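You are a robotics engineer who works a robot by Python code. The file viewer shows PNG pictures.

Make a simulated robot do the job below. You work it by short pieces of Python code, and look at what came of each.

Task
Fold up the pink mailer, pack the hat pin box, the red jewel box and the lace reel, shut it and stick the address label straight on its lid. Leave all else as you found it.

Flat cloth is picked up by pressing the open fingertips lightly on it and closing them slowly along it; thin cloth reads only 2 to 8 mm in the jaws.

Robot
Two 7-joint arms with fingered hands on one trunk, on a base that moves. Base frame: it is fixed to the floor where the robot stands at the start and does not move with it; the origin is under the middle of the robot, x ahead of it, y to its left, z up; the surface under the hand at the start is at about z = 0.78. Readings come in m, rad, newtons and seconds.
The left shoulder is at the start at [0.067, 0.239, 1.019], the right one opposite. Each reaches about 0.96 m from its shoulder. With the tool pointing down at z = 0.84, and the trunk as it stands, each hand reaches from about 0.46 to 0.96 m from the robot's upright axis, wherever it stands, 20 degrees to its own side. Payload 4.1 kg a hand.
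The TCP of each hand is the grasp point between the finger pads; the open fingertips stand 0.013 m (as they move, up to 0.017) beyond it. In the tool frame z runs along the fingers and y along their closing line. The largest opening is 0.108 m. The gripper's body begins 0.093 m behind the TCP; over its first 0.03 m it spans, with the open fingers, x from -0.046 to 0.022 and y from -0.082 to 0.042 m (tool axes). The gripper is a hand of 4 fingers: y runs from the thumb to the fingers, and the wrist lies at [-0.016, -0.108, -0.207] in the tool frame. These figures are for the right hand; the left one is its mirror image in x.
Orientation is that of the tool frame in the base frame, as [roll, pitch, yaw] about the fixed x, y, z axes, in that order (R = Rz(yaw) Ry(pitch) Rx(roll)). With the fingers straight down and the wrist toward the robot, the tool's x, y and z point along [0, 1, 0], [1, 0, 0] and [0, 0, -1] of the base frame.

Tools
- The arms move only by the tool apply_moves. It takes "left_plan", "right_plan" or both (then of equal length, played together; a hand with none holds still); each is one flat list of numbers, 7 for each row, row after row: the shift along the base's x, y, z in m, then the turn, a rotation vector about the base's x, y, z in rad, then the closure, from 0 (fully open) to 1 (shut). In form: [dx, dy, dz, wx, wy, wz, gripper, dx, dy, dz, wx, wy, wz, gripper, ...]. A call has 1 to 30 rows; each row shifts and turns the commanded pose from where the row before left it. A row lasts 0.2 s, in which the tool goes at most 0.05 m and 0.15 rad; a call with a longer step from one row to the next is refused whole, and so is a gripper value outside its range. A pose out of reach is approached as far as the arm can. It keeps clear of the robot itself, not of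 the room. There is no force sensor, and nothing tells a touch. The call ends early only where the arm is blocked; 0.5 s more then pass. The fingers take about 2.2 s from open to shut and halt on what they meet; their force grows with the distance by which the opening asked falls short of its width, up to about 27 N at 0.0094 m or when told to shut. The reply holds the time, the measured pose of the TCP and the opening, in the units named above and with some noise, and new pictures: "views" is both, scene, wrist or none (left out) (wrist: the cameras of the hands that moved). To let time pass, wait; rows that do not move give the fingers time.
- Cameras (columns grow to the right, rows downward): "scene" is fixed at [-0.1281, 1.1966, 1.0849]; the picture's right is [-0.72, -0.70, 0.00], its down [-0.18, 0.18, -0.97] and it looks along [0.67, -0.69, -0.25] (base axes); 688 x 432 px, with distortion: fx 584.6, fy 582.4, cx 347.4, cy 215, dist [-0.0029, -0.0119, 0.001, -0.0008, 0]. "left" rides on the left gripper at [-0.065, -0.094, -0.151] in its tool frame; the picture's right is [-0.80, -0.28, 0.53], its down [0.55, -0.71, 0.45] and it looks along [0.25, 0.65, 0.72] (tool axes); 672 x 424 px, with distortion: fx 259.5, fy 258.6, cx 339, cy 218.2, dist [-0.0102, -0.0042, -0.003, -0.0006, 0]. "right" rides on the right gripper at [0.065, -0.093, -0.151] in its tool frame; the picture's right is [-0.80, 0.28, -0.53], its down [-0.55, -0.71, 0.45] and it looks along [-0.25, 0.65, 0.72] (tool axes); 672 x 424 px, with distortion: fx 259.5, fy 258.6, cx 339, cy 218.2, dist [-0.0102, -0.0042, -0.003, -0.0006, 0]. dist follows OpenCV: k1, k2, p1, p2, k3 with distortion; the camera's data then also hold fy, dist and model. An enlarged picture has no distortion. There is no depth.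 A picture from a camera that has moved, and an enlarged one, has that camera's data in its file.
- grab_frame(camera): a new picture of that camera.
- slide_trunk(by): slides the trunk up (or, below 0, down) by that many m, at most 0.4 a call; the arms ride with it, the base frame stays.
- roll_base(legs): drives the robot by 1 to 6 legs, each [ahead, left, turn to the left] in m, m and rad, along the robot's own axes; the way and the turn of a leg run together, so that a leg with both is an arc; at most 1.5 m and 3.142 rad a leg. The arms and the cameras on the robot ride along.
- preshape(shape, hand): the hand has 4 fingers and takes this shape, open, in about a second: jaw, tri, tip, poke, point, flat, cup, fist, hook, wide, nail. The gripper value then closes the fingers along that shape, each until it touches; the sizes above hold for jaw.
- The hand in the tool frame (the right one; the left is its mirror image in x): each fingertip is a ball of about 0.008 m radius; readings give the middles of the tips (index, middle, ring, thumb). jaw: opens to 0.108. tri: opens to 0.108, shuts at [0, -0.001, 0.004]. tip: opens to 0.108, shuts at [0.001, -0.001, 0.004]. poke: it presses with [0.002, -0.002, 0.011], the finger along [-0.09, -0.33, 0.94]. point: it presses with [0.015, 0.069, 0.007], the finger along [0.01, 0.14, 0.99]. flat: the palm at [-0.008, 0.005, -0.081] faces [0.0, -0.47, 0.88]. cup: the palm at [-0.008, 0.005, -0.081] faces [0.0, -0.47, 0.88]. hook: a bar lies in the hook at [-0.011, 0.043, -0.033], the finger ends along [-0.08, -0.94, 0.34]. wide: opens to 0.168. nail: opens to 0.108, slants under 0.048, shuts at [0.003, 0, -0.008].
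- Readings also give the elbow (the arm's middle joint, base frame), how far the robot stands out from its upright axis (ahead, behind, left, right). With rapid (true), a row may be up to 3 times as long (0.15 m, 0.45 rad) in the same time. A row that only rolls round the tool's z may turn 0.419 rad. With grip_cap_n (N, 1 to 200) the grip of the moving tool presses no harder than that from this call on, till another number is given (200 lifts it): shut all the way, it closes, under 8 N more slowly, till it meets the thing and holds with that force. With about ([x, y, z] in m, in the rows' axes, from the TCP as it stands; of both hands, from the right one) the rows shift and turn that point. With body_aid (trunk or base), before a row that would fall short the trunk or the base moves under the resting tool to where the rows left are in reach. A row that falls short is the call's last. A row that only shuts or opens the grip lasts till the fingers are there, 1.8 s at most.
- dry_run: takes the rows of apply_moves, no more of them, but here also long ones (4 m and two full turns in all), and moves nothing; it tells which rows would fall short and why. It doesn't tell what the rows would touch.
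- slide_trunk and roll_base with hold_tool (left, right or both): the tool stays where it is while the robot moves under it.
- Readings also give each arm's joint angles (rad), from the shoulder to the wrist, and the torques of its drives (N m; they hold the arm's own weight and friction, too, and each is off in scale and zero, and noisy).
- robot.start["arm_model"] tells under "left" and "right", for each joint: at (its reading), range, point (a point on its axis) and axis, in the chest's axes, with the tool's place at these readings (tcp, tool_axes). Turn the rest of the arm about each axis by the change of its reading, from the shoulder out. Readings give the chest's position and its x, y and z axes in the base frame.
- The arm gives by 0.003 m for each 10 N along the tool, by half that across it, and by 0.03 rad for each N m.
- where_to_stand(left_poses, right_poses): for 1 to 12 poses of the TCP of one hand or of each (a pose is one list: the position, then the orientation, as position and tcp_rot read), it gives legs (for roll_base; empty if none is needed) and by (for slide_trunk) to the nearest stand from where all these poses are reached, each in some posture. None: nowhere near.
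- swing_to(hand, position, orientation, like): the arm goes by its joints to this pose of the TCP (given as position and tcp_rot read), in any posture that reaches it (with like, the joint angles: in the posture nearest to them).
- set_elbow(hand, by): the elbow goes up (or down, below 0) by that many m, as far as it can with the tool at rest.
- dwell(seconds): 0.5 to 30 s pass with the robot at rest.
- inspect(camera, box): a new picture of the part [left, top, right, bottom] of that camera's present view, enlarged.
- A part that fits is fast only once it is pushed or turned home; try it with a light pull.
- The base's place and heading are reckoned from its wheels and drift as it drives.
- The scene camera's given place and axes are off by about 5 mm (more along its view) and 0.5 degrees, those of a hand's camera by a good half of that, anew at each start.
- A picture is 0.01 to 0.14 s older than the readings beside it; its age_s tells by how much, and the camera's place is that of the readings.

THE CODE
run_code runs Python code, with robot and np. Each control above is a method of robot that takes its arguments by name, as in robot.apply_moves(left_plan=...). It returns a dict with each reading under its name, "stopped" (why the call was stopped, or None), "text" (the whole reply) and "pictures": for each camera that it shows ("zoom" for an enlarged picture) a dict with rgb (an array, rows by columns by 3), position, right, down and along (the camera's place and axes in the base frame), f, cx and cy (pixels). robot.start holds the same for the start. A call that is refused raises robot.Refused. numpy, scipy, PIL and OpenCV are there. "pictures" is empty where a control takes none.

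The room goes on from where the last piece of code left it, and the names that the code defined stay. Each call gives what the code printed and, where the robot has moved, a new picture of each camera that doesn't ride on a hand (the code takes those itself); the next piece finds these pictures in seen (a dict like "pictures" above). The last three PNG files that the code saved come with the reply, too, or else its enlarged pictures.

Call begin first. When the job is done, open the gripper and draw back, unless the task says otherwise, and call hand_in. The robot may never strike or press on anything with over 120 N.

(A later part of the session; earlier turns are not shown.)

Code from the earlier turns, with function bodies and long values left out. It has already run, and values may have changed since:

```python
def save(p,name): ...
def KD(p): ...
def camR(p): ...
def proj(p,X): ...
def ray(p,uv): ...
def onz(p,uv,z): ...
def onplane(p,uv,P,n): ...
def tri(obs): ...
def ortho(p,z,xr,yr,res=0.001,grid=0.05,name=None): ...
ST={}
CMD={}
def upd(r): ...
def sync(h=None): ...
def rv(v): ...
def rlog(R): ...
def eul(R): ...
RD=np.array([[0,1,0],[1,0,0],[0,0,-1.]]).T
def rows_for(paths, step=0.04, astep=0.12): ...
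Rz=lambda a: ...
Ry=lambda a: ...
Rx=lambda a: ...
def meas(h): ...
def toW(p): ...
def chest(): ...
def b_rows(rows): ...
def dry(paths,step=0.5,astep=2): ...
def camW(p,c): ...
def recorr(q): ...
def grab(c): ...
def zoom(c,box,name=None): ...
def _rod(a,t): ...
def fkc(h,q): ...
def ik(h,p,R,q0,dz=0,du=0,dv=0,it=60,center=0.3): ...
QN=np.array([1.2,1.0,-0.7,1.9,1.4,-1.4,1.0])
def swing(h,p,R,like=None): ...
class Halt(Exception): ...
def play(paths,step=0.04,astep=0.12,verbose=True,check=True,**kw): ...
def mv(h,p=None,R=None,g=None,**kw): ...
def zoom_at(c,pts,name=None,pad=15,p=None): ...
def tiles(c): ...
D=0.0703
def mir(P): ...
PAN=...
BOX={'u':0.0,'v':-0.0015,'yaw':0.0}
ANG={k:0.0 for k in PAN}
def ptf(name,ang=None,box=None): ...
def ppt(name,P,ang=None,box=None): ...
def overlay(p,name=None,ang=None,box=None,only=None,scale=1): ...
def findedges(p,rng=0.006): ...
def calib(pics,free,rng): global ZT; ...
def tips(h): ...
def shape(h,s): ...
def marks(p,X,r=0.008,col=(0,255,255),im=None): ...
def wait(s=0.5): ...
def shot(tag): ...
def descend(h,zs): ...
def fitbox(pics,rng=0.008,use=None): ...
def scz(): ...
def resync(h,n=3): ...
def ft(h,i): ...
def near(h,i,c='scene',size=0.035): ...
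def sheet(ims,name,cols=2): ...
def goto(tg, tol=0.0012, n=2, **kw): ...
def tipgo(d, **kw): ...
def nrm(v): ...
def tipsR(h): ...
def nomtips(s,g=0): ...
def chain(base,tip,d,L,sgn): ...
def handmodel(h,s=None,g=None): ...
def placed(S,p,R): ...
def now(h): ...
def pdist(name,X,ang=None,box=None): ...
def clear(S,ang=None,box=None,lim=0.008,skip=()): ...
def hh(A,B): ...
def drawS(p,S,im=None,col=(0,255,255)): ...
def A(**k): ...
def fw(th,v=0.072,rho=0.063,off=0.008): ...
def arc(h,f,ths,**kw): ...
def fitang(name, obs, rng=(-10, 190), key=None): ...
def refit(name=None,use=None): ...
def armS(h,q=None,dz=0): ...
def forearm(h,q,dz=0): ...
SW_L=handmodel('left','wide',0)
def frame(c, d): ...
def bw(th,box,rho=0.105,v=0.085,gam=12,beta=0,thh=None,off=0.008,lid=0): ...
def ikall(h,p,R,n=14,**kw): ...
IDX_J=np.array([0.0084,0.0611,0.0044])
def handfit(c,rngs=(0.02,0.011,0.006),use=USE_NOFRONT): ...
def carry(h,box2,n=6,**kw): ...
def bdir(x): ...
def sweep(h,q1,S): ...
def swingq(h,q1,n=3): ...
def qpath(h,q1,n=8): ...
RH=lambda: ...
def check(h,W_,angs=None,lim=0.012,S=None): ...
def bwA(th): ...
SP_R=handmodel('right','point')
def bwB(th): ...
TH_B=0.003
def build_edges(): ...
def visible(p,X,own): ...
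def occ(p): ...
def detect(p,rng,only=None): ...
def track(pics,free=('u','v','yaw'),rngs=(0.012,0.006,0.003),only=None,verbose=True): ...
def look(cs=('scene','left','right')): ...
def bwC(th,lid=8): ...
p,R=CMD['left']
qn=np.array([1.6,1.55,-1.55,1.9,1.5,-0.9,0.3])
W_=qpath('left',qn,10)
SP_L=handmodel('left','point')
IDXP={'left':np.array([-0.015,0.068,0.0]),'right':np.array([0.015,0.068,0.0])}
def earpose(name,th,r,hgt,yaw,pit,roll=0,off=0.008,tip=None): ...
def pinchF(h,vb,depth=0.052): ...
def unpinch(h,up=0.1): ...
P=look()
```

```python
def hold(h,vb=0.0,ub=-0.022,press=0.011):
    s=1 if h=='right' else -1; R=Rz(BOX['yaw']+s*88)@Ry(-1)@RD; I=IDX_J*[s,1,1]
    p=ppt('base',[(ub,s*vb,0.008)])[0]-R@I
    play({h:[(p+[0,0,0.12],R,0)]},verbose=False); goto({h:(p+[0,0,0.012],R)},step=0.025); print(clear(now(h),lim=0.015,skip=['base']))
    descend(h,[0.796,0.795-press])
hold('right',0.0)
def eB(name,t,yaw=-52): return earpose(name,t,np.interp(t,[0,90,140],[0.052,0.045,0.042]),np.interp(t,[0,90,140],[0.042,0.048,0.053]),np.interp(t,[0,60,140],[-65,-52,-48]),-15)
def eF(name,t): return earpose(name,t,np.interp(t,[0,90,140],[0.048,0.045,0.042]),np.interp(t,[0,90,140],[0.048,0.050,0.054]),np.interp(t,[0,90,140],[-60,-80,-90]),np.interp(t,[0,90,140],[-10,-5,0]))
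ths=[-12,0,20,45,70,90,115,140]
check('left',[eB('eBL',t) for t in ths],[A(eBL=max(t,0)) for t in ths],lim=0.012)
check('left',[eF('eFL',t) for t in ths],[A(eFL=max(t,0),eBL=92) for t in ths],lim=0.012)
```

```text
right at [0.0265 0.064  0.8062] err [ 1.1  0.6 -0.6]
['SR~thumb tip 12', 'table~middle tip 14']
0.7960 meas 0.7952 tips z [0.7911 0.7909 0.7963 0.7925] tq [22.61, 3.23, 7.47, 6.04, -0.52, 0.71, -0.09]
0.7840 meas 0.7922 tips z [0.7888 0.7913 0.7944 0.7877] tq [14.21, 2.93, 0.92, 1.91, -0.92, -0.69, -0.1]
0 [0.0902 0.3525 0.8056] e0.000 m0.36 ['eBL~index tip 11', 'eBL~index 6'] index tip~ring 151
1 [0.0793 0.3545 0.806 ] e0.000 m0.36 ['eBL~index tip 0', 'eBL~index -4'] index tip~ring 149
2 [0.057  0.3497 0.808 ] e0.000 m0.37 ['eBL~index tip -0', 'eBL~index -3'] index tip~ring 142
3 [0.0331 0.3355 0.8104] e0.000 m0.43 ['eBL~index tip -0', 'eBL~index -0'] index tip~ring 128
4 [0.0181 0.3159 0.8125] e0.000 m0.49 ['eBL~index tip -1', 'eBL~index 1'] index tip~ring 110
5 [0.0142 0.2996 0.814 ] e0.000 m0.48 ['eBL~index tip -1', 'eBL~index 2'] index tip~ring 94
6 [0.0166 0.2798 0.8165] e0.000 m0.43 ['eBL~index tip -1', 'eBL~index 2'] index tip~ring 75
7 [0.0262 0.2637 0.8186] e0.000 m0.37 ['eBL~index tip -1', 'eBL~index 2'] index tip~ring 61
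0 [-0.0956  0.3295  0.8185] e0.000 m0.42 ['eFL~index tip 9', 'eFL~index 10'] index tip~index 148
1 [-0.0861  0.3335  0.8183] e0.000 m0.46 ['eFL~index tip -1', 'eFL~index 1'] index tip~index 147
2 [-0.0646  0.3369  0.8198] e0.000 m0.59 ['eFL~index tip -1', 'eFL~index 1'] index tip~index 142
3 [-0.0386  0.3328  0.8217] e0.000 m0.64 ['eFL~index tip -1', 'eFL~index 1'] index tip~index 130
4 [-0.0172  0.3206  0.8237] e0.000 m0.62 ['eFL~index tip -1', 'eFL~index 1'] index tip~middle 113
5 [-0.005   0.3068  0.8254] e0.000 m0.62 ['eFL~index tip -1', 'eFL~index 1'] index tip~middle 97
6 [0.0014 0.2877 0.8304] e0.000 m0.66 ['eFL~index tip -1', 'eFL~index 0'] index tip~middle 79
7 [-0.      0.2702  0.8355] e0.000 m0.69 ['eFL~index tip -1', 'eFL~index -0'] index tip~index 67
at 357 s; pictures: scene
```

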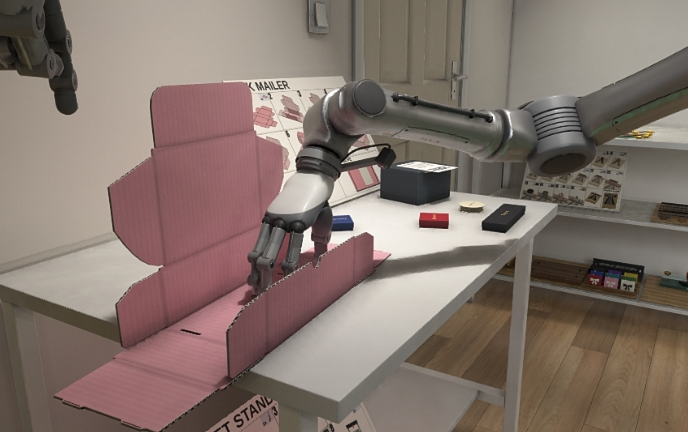

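```python
f=lambda t: eF('eFL',t)
p,R=f(-16); play({'left':[(p+[0,0.02,0.10],R,None)]},verbose=False); goto({'left':(p,R)},step=0.025); print(ST['left_fingertips'][0],toW(ST['left_elbow']))
arc('left',f,np.arange(-5,91,12),step=0.012); ANG['eFL']=88
P=look(); track(P,('u','v','yaw','F','eFL')); ims=[overlay(p) for p in P[1:]]
arc('left',f,[100,110,120,128,136],step=0.012); ANG['eFL']=134
P=look(); track(P,('u','v','yaw','F','eFL')); ims+=[overlay(p) for p in P[1:]]
arc('left',f,[120,105,90,75,65],step=0.012); wait(1); ANG['eFL']=90
P=look(); track(P,('u','v','yaw','F','eFL')); ims+=[overlay(p) for p in P[1:]]
sheet(ims,'a.png')
```

```text
left at [-0.098   0.3283  0.8183] err [ 0.4  0.6 -0.2]
[-0.015, 0.0689, -0.0004] [-0.4064  0.58    1.2213]
left at [-0.0134  0.3172  0.8269] err mm [-2.3  2.5  2.4] rot [-0.014  0.003 -0.019] w 0.1039
n 251 med 0.86 {'u': 0.0414, 'v': 0.1204, 'yaw': 0.9, 'F': 118.0, 'eFL': 73.6} {'tuck': 42, 'IR': 25, 'SR': 34, 'F': 15, 'eFL': 4, 'eFR': 41, 'eBL': 6, 'flR': 26, 'SL': 36, 'eBR': 2, 'flL': 10, 'IL': 5}
left at [0.0392 0.2726 0.8131] err mm [-0.6  2.8  1.1] rot [-0.005  0.002 -0.017] w 0.0
n 164 med 0.70 {'u': 0.0695, 'v': 0.106, 'yaw': -15.5, 'F': 106.7, 'eFL': 138.1} {'tuck': 3, 'IR': 32, 'SR': 26, 'F': 14, 'eFL': 1, 'eFR': 33, 'flL': 12, 'IL': 7, 'eBL': 18, 'flR': 11, 'SL': 2}
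left at [0.099  0.3068 0.8128] err mm [-1.7 -0.3  1.8] rot [-0.001  0.005 -0.004] w 0.1033
n 42 med 0.80 {'u': 0.0653, 'v': 0.1098, 'yaw': -16.9, 'F': 111.0, 'eFL': 76.0} {'F': 13, 'eFL': 1, 'eFR': 1, 'flL': 5, 'IL': 4, 'eBL': 1, 'IR': 7, 'tuck': 5}
at 381 s; pictures: scene, a.png
```

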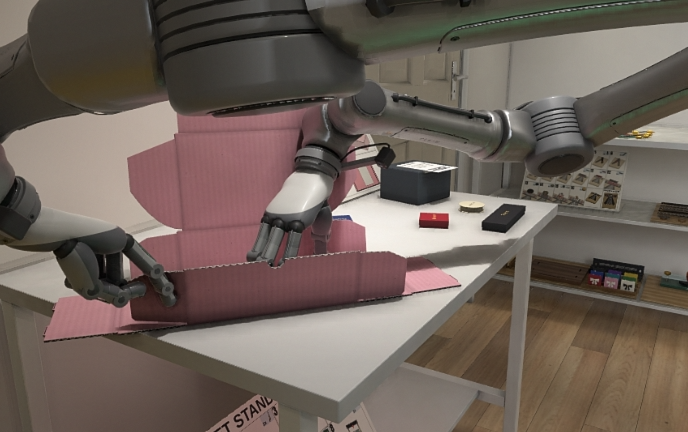

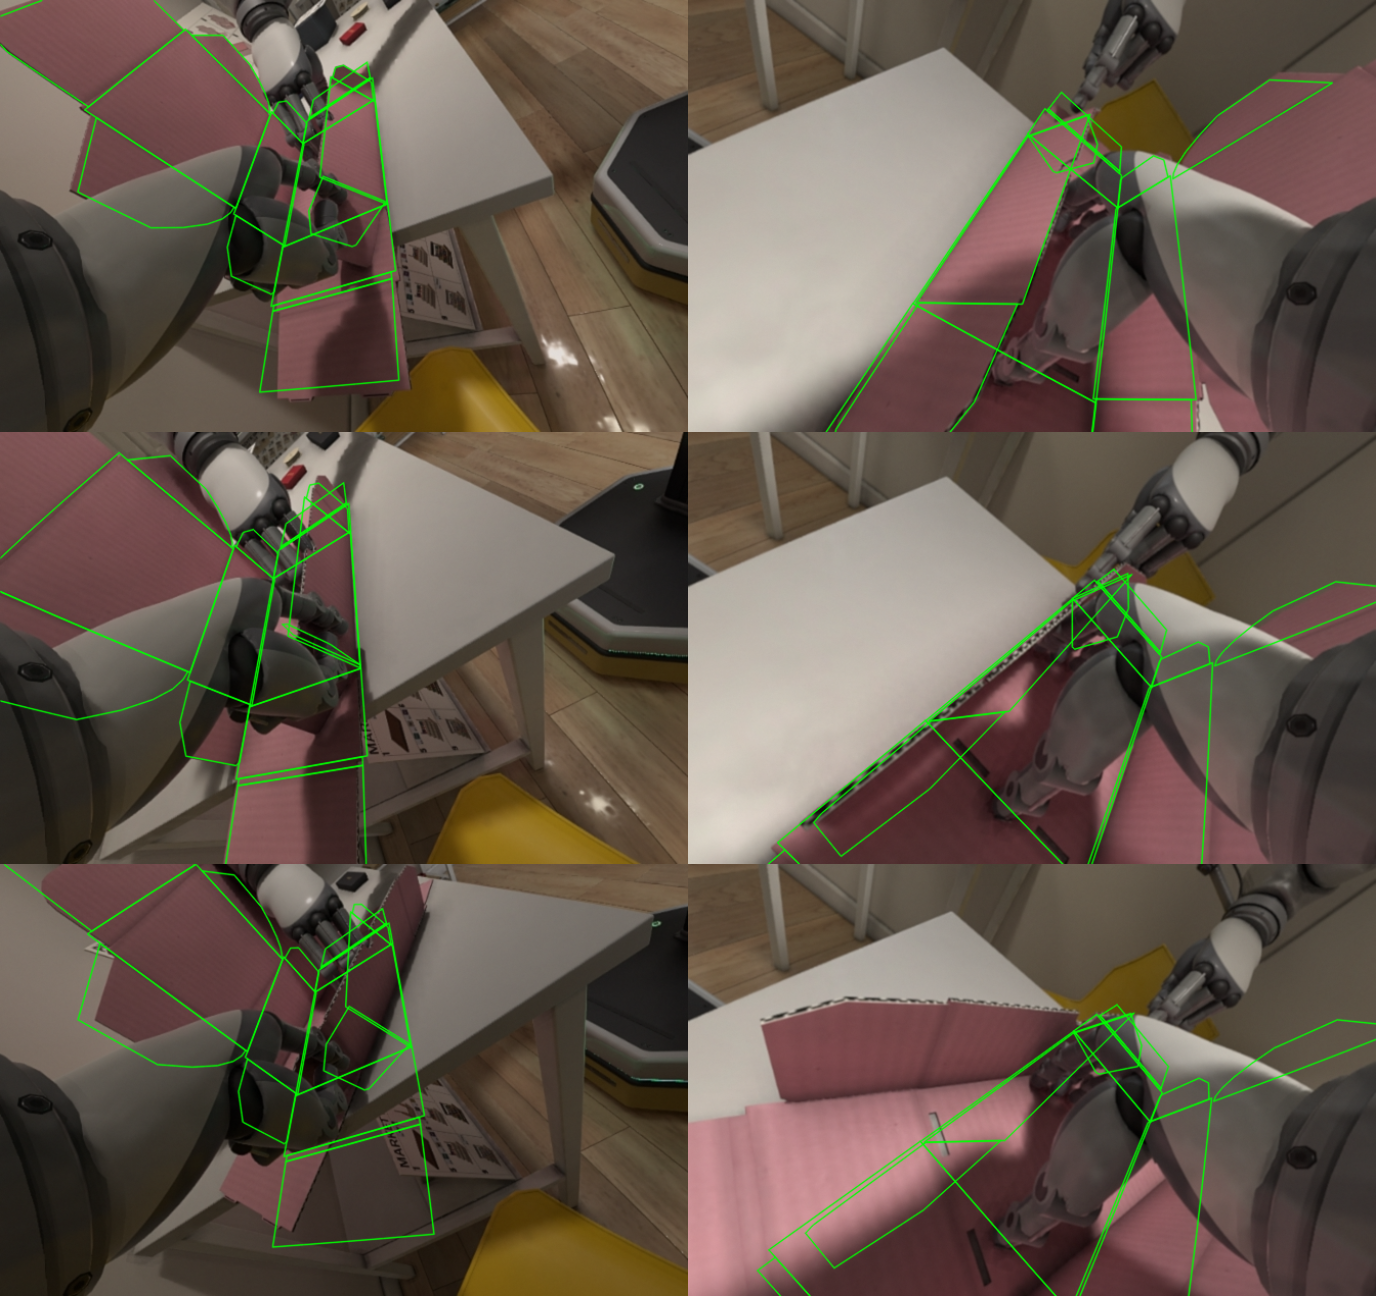

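```python
P=[occ(grab(c)) for c in ('scene','left','right')]; P[0]=occ(zoom('scene',[20,60,560,400]))
BOX.update(u=0.075,v=0.09,yaw=-42); ANG.update(F=90,eFL=10,B=90,lid=0)
track(P,('u','v','yaw'),rngs=(0.04,0.025,0.012)); track(P,('u','v','yaw','F','B','lid','eFL')); sheet([overlay(p) for p in P]+[P[0]['rgb']],'a.png')
print(clear(now('left'),lim=0.015)); print(clear(now('right'),lim=0.015))
```

```text
n 301 med 1.65 {'u': 0.0647, 'v': 0.0929, 'yaw': -39.5} {'IR': 48, 'SR': 26, 'F': 47, 'eBR': 14, 'eFL': 14, 'eFR': 54, 'flL': 28, 'IL': 30, 'eBL': 10, 'flR': 11, 'SL': 16}
n 293 med 0.57 {'u': 0.0658, 'v': 0.0917, 'yaw': -39.5, 'F': 83.6, 'B': 79.7, 'lid': 0.9, 'eFL': 1.9} {'IR': 48, 'SR': 26, 'F': 45, 'eBR': 14, 'eFL': 13, 'eFR': 42, 'flL': 26, 'IL': 31, 'eBL': 11, 'flR': 10, 'SL': 17, 'tuck': 3}
['F~index tip 11', 'F~index 12', 'eFL~index tip -4', 'eFL~index -5', 'eFL~middle 13']
['base~index tip -1', 'base~index 7', 'base~middle tip 1', 'base~middle 9', 'base~ring tip 5', 'base~ring 13', 'base~thumb tip -2', 'base~thumb 6', 'F~index tip 4', 'F~index 2', 'F~middle tip 13', 'F~middle 12', 'lid~wrist -4', 'tuck~wrist -2', 'flR~wrist -6', 'SR~thumb tip 14', 'table~thumb tip 2']
at 384 s; pictures: a.png
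```

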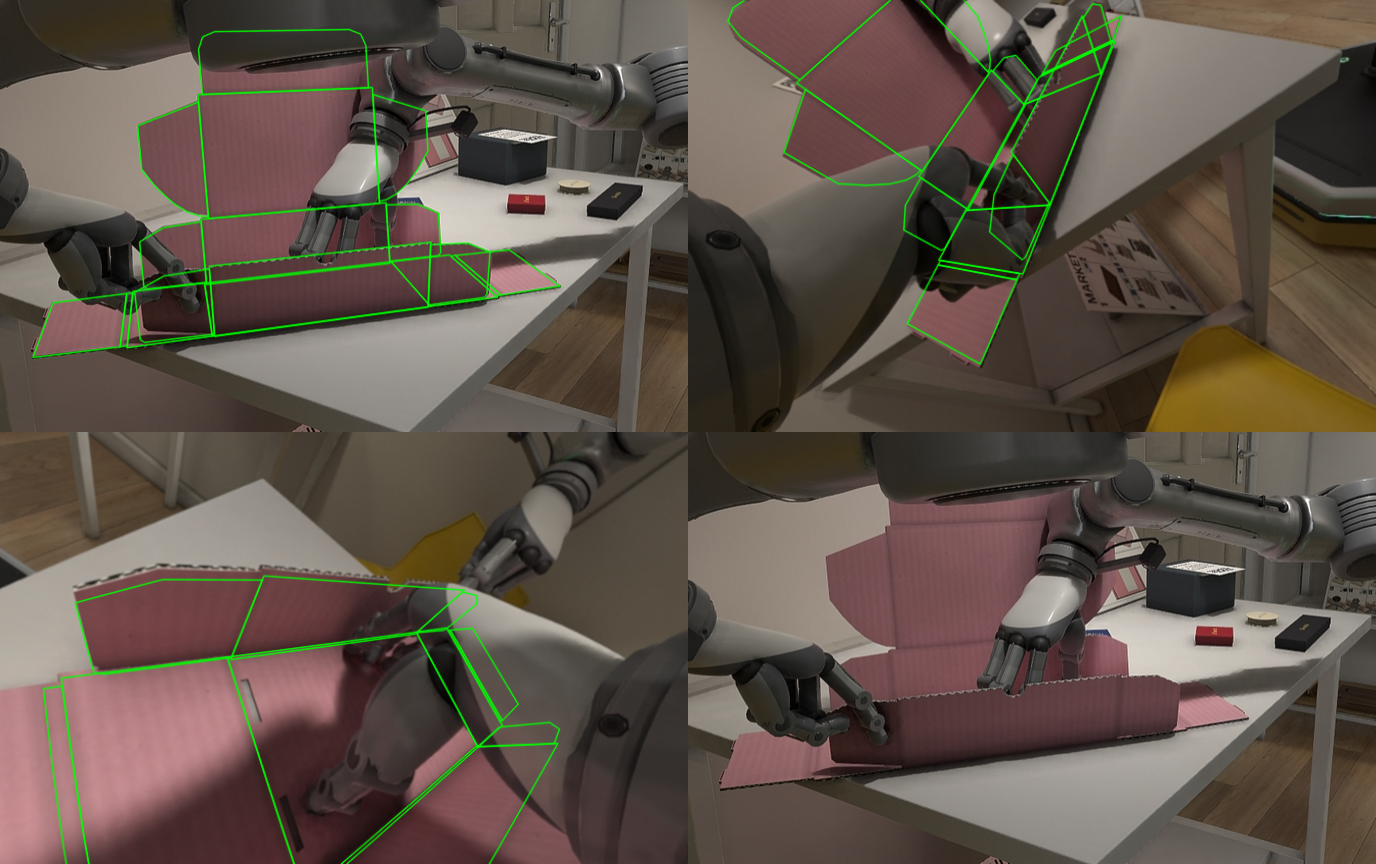

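```python
play({'left':[(CMD['left'][0]+bdir([-0.025,0.01,0.0]),None,None),(CMD['left'][0]+bdir([-0.04,0.04,0.11]),None,None)]},step=0.02)
p=CMD['right'][0]; play({'right':[(p+[0,0,0.02],None,None),(p+[0,0,0.10]+bdir([-0.005,0,0]),None,None),(p+[0,0,0.13]+bdir([-0.08,-0.05,0]),None,None)]},step=0.02)
play({'left':[([0.0,0.36,1.0],Rz(-50)@RD,None)],'right':[([-0.10,-0.10,0.98],Rz(10)@RD,None)]})
ANG.update(F=90,B=89); P=look(); track(P,('u','v','yaw','F','B','lid','eFL','eFR','eBL','eBR','flL','flR','tuck')); sheet([overlay(p) for p in P],'a.png')
```

```text
left at [0.0961 0.3627 0.9219] err mm [ 0.8 -0.7  0.9] rot [-0.001  0.003 -0.004] w 0.0003
right at [-0.0659  0.0759  0.9117] err mm [ 2.2  0.2 -2.3] rot [-0.002 -0.005 -0.005] w 0.1079
left at [0.0007 0.3583 1.0011] err mm [ 0.7 -1.7  1.1] rot [-0.006  0.003 -0.006] w 0.0003
right at [-0.098  -0.0987  0.9809] err mm [2.  1.3 0.9] rot [ 0.004  0.002 -0.003] w 0.1079
n 576 med 0.63 {'u': 0.0649, 'v': 0.0925, 'yaw': -39.6, 'F': 85.0, 'B': 79.3, 'lid': 0.9, 'eFL': -0.4, 'eFR': 1.4, 'eBL': 0.5, 'eBR': -0.4, 'flL': 1.6, 'flR': -1.8, 'tuck': 0.2} {'tuck': 98, 'IR': 91, 'SR': 38, 'F': 1, 'eBR': 49, 'eFL': 19, 'eFR': 28, 'flL': 63, 'IL': 61, 'eBL': 36, 'flR': 44, 'SL': 35}
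at 395 s; pictures: scene, a.png
```

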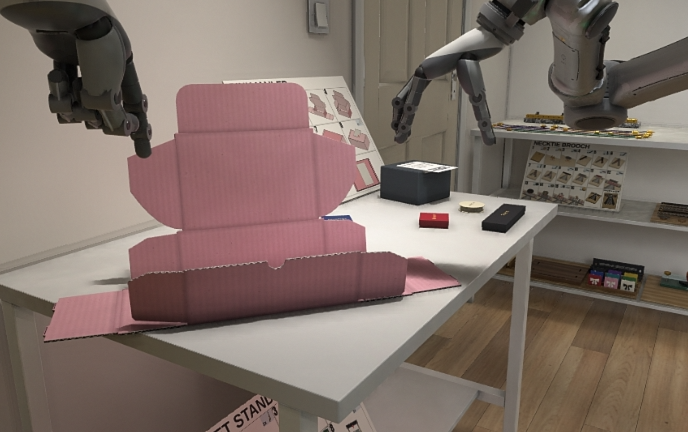

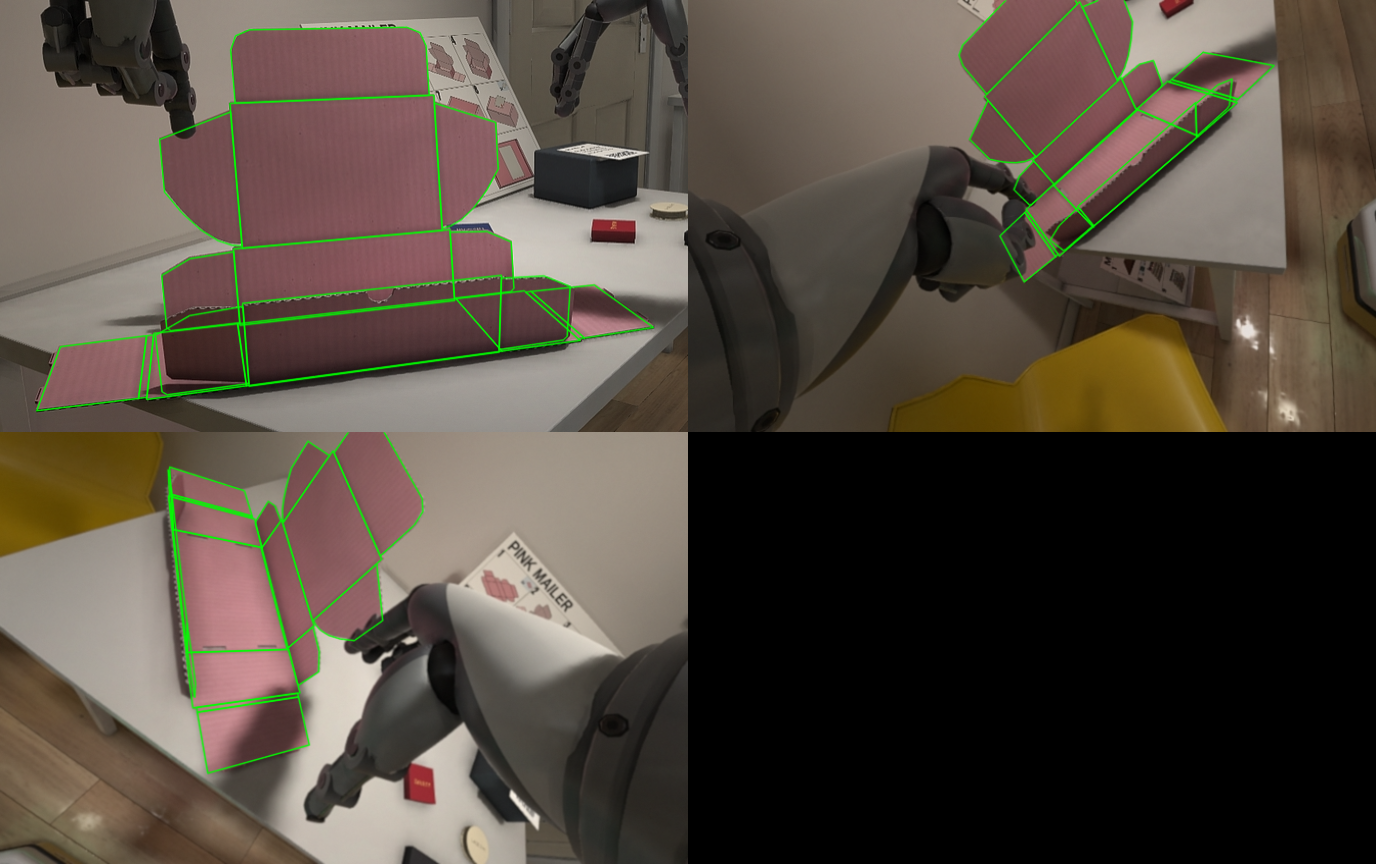

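```python
def pan_zooms(c,groups,pad=12):
    g=grab(c); return [occ(zoom_at(c,np.vstack([ppt(k,PAN[k][2]) for k in grp]),pad=pad,p=g)) for grp in groups]
ANG['eFL']=35
for i in range(2):
    Z=pan_zooms('scene',[['F','eFL'],['lid','tuck']])+pan_zooms('left',[['F','eFL','B']])+pan_zooms('right',[['F','eFL','eFR'],['lid','tuck']])
    track(Z,('u','v','yaw','F','B','lid','eFL'),rngs=(0.008,0.004,0.002))
    if i==0: wait(20)
sheet([overlay(p) for p in Z[:4]],'a.png')
```

```text
n 505 med 0.54 {'u': 0.0651, 'v': 0.0925, 'yaw': -39.7, 'F': 81.5, 'B': 79.3, 'lid': 1.0, 'eFL': 18.0} {'SR': 24, 'F': 54, 'eBR': 56, 'eFL': 21, 'eFR': 20, 'flL': 79, 'eBL': 60, 'flR': 34, 'SL': 20, 'tuck': 78, 'IR': 12, 'IL': 40}
n 526 med 0.61 {'u': 0.0659, 'v': 0.0917, 'yaw': -39.7, 'F': 81.7, 'B': 79.6, 'lid': 0.6, 'eFL': 17.0} {'SR': 27, 'F': 51, 'eBR': 57, 'eFL': 24, 'eFR': 19, 'flL': 80, 'eBL': 60, 'flR': 35, 'SL': 25, 'tuck': 85, 'IR': 15, 'IL': 41}
at 415 s; pictures: scene, a.png
```

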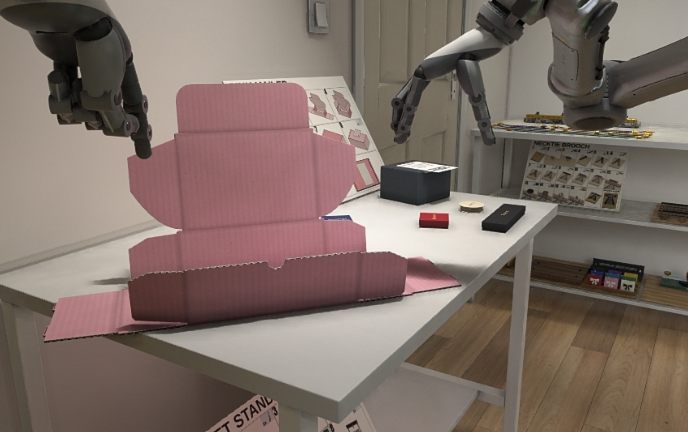

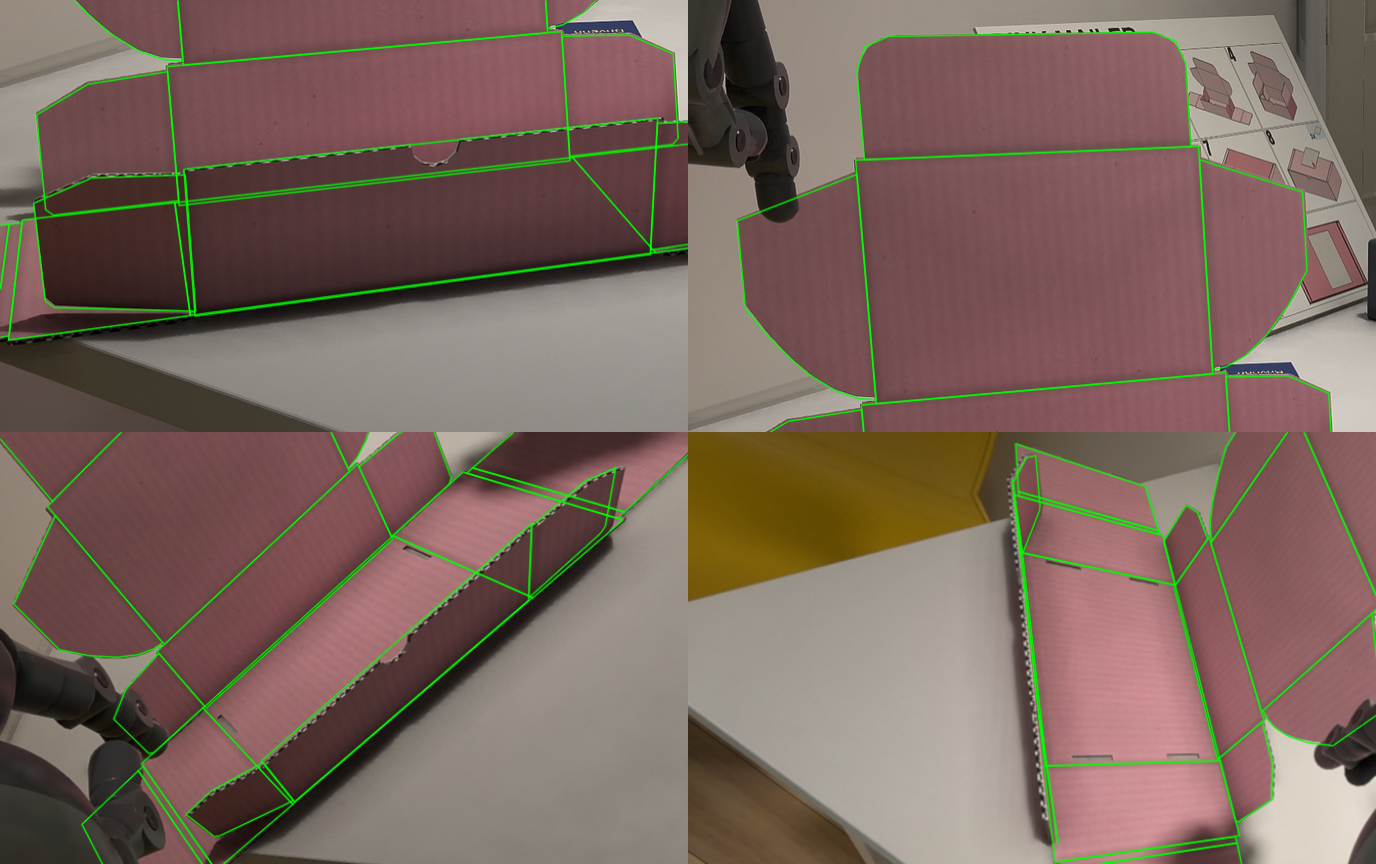

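```python
SJ_L=handmodel('left','jaw',0)
s=-1; R=Rz(BOX['yaw']+s*88)@Ry(-1)@RD; p=ppt('base',[(-0.015,0.0,0.008)])[0]-R@(IDX_J*[s,1,1]); q,e,m,el=ik('left',p,R,QN); print(np.round(q,2),e,m,el); HL=placed(SJ_L,p,R); print(clear(HL,lim=0.02,skip=['base']))
def check2(h,W_,angs,S,other,lim=0.012,q=None):
    q=QN.copy() if q is None else np.array(q)
    for i,w in enumerate(W_):
        p,R=w[0],w[1]; q,e,m,el=ik(h,p,R,q,center=0.3 if i==0 else 0,it=40); X=np.vstack([placed(S,p,R),forearm(h,q)])
        print(i,p,'e%.3f m%.2f'%(e,m),clear(X,angs[i] if angs else None,lim=lim),hh(X,other))
I_=np.interp
def eB(name,t): return earpose(name,t,I_(t,[0,90,140],[0.052,0.048,0.043]),I_(t,[0,60,100,140],[0.019,0.019,0.042,0.052]),I_(t,[0,40,90,140],[-100,-85,-60,-48]),I_(t,[0,60,110],[-22,-22,-15]))
def eF(name,t): return earpose(name,t,I_(t,[0,90,140],[0.052,0.048,0.043]),I_(t,[0,60,100,140],[0.019,0.019,0.044,0.054]),I_(t,[0,60,90,140],[-40,-60,-80,-90]),I_(t,[0,60,100,140],[-22,-22,-12,-3]))
ths=[-12,0,20,45,60,80,100,120,140]
check2('right',[eB('eBR',t) for t in ths],[A(eBR=max(t,0)) for t in ths],SP_R,HL)
check2('right',[eF('eFR',t) for t in ths],[A(eFR=max(t,0),eBR=92) for t in ths],SP_R,HL)
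```

```text
[ 1.41  0.18 -0.75  0.06  1.58 -1.76 -2.11] 0.021044645285551736 0.02351562452434197 [-0.1677  0.1769  1.1075]
['SL~thumb tip 0', 'SL~thumb 8', 'table~thumb tip 4']
0 [ 0.0213 -0.1486  0.7716] e0.000 m0.71 ['eBR~index tip 10', 'eBR~index 7', 'table~index tip 9'] index tip~ring 152
1 [ 0.0113 -0.1443  0.7735] e0.000 m0.67 ['eBR~index tip -0', 'eBR~index -3', 'SR~index tip 12', 'table~index tip 11'] index tip~ring 150
2 [-0.0099 -0.1295  0.7768] e0.000 m0.56 ['eBR~index tip -0', 'eBR~index -0', 'SR~index tip 11'] index tip~ring 143
3 [-0.0291 -0.1044  0.7804] e0.000 m0.47 ['eBR~index tip -0', 'eBR~index 1'] index tip~ring 130
4 [-0.037  -0.0863  0.7821] e0.000 m0.44 ['eBR~index tip -0', 'eBR~index 2'] index tip~ring 120
5 [-0.0407 -0.0632  0.798 ] e0.000 m0.42 ['eBR~index tip -0', 'eBR~index 3'] index tip~ring 104
6 [-0.0358 -0.044   0.8128] e0.000 m0.45 ['eBR~index tip -0', 'eBR~index 3'] index tip~ring 87
7 [-0.0251 -0.0305  0.8185] e0.000 m0.51 ['eBR~index tip -0', 'eBR~index 4'] index tip~ring 71
8 [-0.012  -0.0217  0.8219] e0.000 m0.53 ['eBR~index tip -0', 'eBR~index 4'] index tip~ring 61
0 [-0.1669  0.0174  0.7724] e0.000 m0.48 ['eFR~index tip 10', 'table~index tip 10'] index tip~index 152
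1 [-0.1608  0.0083  0.774 ] e0.000 m0.46 ['eFR~index tip -0', 'eFR~index 2', 'SR~index tip 12', 'table~index tip 11'] index tip~index 151
2 [-0.1444 -0.0098  0.7766] e0.000 m0.40 ['eFR~index tip -0', 'eFR~index 2', 'SR~index tip 11'] index tip~index 143
3 [-0.1194 -0.024   0.7795] e0.000 m0.37 ['eFR~index tip -0', 'eFR~index 3'] index tip~index 129
4 [-0.1035 -0.0277  0.7808] e0.000 m0.37 ['eFR~index tip -0', 'eFR~index 3'] index tip~index 119
5 [-0.0809 -0.0325  0.7999] e0.000 m0.34 ['eFR~index tip -0', 'eFR~index 3'] index tip~index 103
6 [-0.0636 -0.0272  0.8183] e0.000 m0.37 ['eFR~index tip -0', 'eFR~index 3'] index tip~index 89
7 [-0.0541 -0.0154  0.8279] e0.000 m0.42 ['eFR~index tip -0', 'eFR~index 2'] index tip~index 76
8 [-0.0494 -0.0024  0.8369] e0.000 m0.47 ['eFR~index tip -0', 'eFR~index 2'] index tip~index 69
at 415 s; pictures: none, as the robot has not moved
```

```python
mv('right',[-0.08,-0.25,1.0],Rz(20)@RD,verbose=False)
mv('left',[-0.03,0.22,0.97],Rz(-40)@RD,verbose=False); shape('left','jaw')
pinchF('left',0.04)
carry('left',dict(u=0.01,v=0.035,yaw=-3),step=0.008,astep=0.03)
unpinch('left')
mv('left',[-0.08,0.24,0.97],Rz(-20)@RD,0)
P=look(); track(P,('u','v','yaw'),rngs=(0.02,0.012)); track(P,('u','v','yaw','F','B','lid','eFL')); sheet([overlay(p) for p in P],'a.png')
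```

```text
left at [0.0337 0.1711 0.8354] err [ 0.8  0.1 -0.3]
[]
left at [0.0333 0.171  0.8356] err mm [ 0.3 -0.1 -0.1] rot [-0.007 -0.    -0.003] w 0.0
[[-0.0059, 0.0047, 0.0053], [0.0098, 0.0045, 0.0034], [0.0271, 0.0034, -0.0002], [-0.0012, -0.0096, 0.0037]]
left at [-0.0635  0.0784  0.8347] err mm [ 0.2 -0.5 -1. ] rot [-0.001 -0.005  0.001] w 0.0
left at [-0.0653  0.0802  0.9363] err mm [-1.5  1.3  0.6] rot [-0.001 -0.003  0.001] w 0.0423
left at [-0.0821  0.24    0.969 ] err mm [-2.1 -0.  -1. ] rot [-0.001 -0.001  0.001] w 0.081
n 543 med 1.00 {'u': 0.0064, 'v': 0.0445, 'yaw': 4.5} {'tuck': 30, 'IR': 92, 'SR': 41, 'F': 17, 'eBR': 51, 'eFL': 12, 'eFR': 49, 'flL': 44, 'IL': 76, 'eBL': 44, 'flR': 44, 'SL': 40}
n 537 med 0.79 {'u': 0.0068, 'v': 0.0448, 'yaw': 4.5, 'F': 90.4, 'B': 80.5, 'lid': 0.9, 'eFL': -0.5} {'tuck': 28, 'IR': 92, 'SR': 39, 'F': 12, 'eBR': 51, 'eFL': 31, 'eFR': 44, 'flL': 42, 'IL': 73, 'eBL': 43, 'flR': 43, 'SL': 32}
at 439 s; pictures: scene, a.png
```

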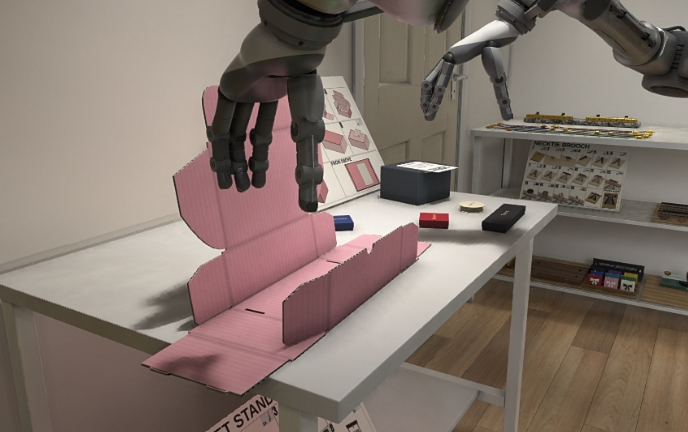

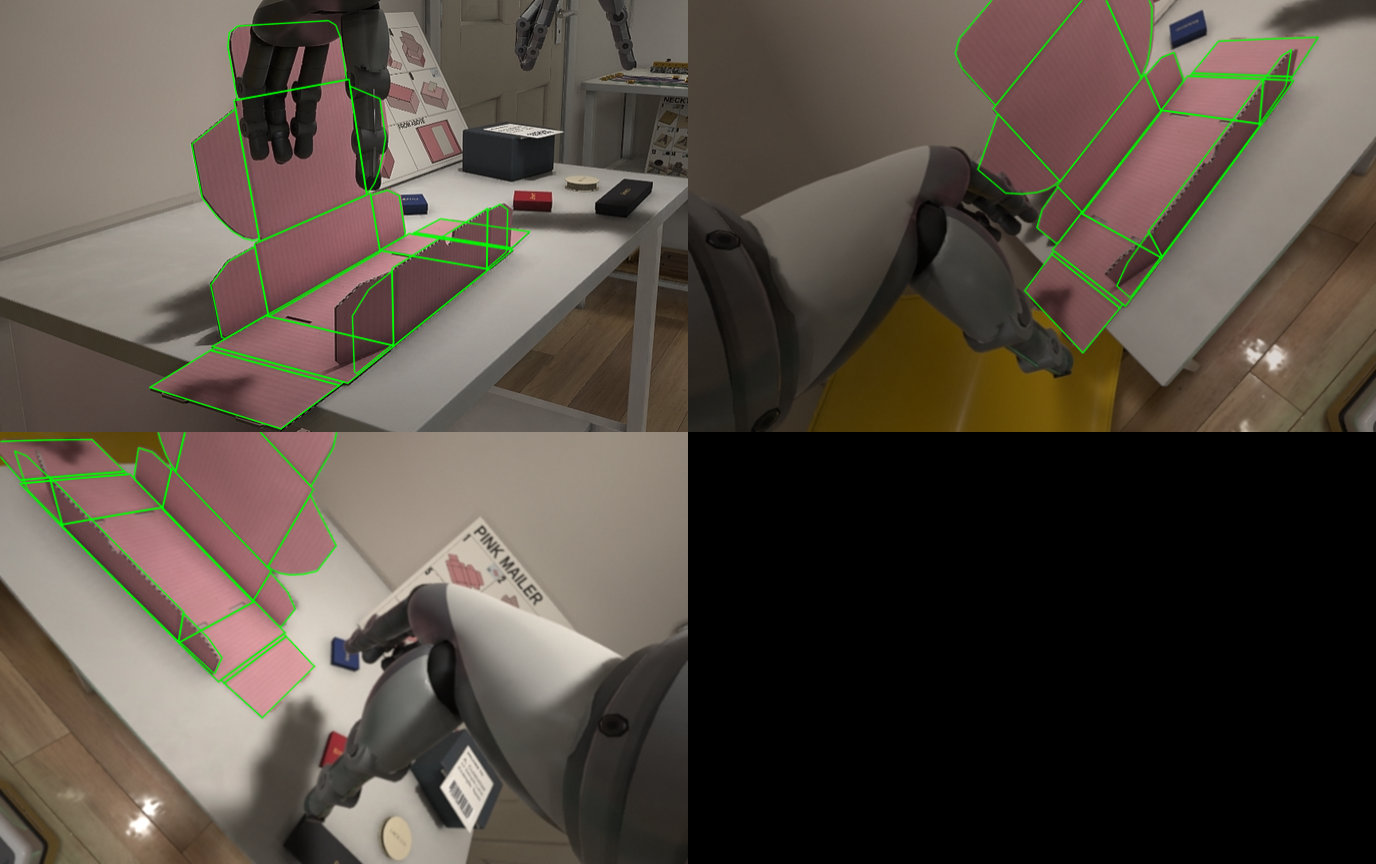

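```python
ANG['eFL']=20
shape('left','point')
hold('right',0.02,ub=-0.053,press=0.012)
f=lambda t: eF('eFL',t)
check('left',[f(t) for t in (5,30,60)],[A(eFL=t) for t in (20,30,60)])
p,R=f(5); play({'left':[(p+bdir([-0.01,0.02,0.10]),R,None)]},verbose=False); goto({'left':(p,R)},step=0.025); print(ST['left_fingertips'][0],toW(ST['left_elbow']))
arc('left',f,[15,25,35,45,55,62],step=0.01); ANG['eFL']=58
P=look(); track(P,('u','v','yaw','F','eFL')); sheet([overlay(p) for p in P],'a.png')
```

```text
right at [-0.0365 -0.0005  0.8057] err [ 0.1 -0.3 -1.1]
['F~index tip 7', 'F~index 4', 'F~thumb 12', 'SR~thumb tip 12', 'table~middle tip 14']
0.7960 meas 0.7957 tips z [0.7925 0.7924 0.7968 0.7929] tq [20.38, 5.83, 8.56, 5.1, -0.76, 0.87, 0.02]
0.7830 meas 0.7922 tips z [0.7898 0.7917 0.7944 0.7884] tq [12.41, 4.44, 1.05, 0.41, -1.05, -0.85, -0.19]
0 [-0.1215  0.2459  0.7756] e0.000 m0.42 ['SL~index tip 10'] index tip~index 121
1 [-0.0915  0.2493  0.7754] e0.000 m0.57 ['eFL~index tip -1', 'eFL~index 3', 'SL~index tip 9'] index tip~middle 115
2 [-0.0594  0.2402  0.7752] e0.000 m0.74 ['eFL~index tip -0', 'eFL~index 4', 'SL~index tip 9'] index tip~middle 98
left at [-0.1217  0.247   0.7754] err [-0.1  1.1 -0.2]
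[-0.014, 0.068, 0.0] [-0.475   0.5944  1.0379]
left at [-0.0579  0.2389  0.7781] err mm [-1.  -0.7  1.1] rot [-0.002  0.006  0.003] w 0.0001
n 218 med 0.57 {'u': 0.0057, 'v': 0.0477, 'yaw': 4.2, 'F': 88.7, 'eFL': 49.8} {'tuck': 22, 'IR': 9, 'SR': 9, 'F': 50, 'eBR': 1, 'eFL': 8, 'eFR': 24, 'flL': 16, 'IL': 27, 'flR': 23, 'SL': 24}
at 457 s; pictures: scene, a.png
```

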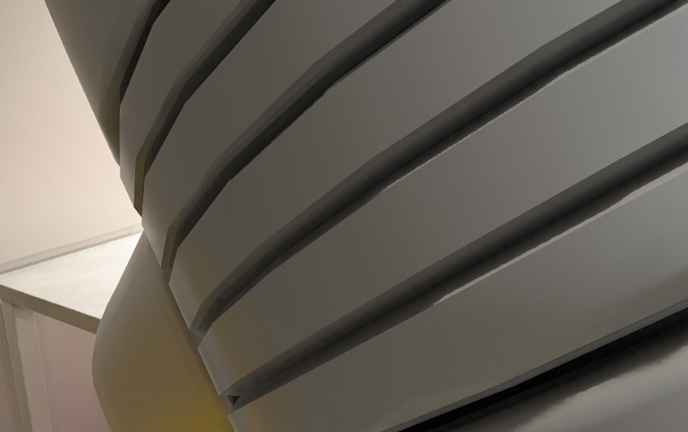

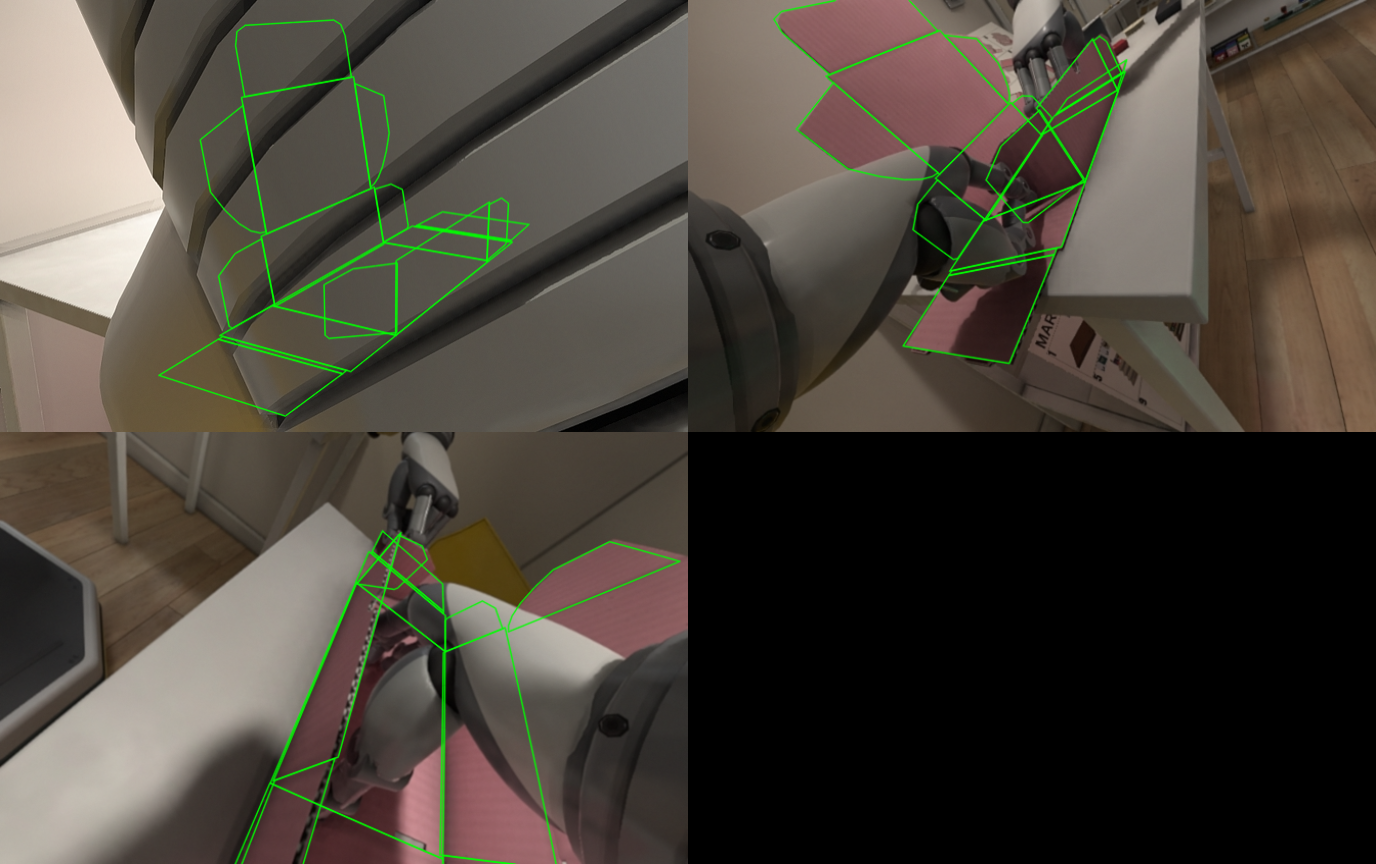

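```python
def hlook(pad=25,grp=None):
    out=[]
    for c in ('left','right'):
        g=occ(grab(c)); out.append(g)
        if grp: out.append(occ(zoom_at(c,np.vstack([ppt(k,PAN[k][2]) for k in grp]),pad=pad,p=g)))
    return out
def guard(free,grp=None,maxyaw=3.5,name='a.png'):
    b=dict(BOX); P=hlook(grp=grp); track(P,('u','v','yaw')+tuple(free)); sheet([overlay(p) for p in P],name)
    if abs(BOX['yaw']-b['yaw'])>maxyaw or np.hypot(BOX['u']-b['u'],BOX['v']-b['v'])>0.008: raise Halt('box moved')
    return P
arc('left',f,[70,80,90,100],step=0.01); ANG['eFL']=96; guard(['F','eFL'],['eFL'])
arc('left',f,[110,120,130,140],step=0.01); ANG['eFL']=136; guard(['F','eFL'],['eFL'],name='b.png');
```

```text
left at [-0.0246  0.219   0.8141] err mm [ 0.3 -1.   1.2] rot [-0.001  0.001  0.009] w 0.0001
n 275 med 0.54 {'u': 0.005, 'v': 0.0484, 'yaw': 3.9, 'F': 84.6, 'eFL': 89.1} {'tuck': 38, 'IR': 1, 'SR': 8, 'eBR': 27, 'eFL': 19, 'IL': 40, 'eBL': 7, 'flR': 20, 'SL': 46, 'F': 45, 'eFR': 11, 'flL': 8}
left at [-0.0317  0.1928  0.8349] err mm [-1.1  0.4 -0.6] rot [0.001 0.    0.004] w 0.0001
n 134 med 0.54 {'u': 0.0074, 'v': 0.0491, 'yaw': 4.5, 'F': 75.7, 'eFL': 133.3} {'tuck': 14, 'IR': 11, 'F': 10, 'eFL': 27, 'flL': 10, 'IL': 11, 'eBL': 16, 'flR': 6, 'SL': 18, 'SR': 6}
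at 462 s; pictures: scene, a.png, b.png
```

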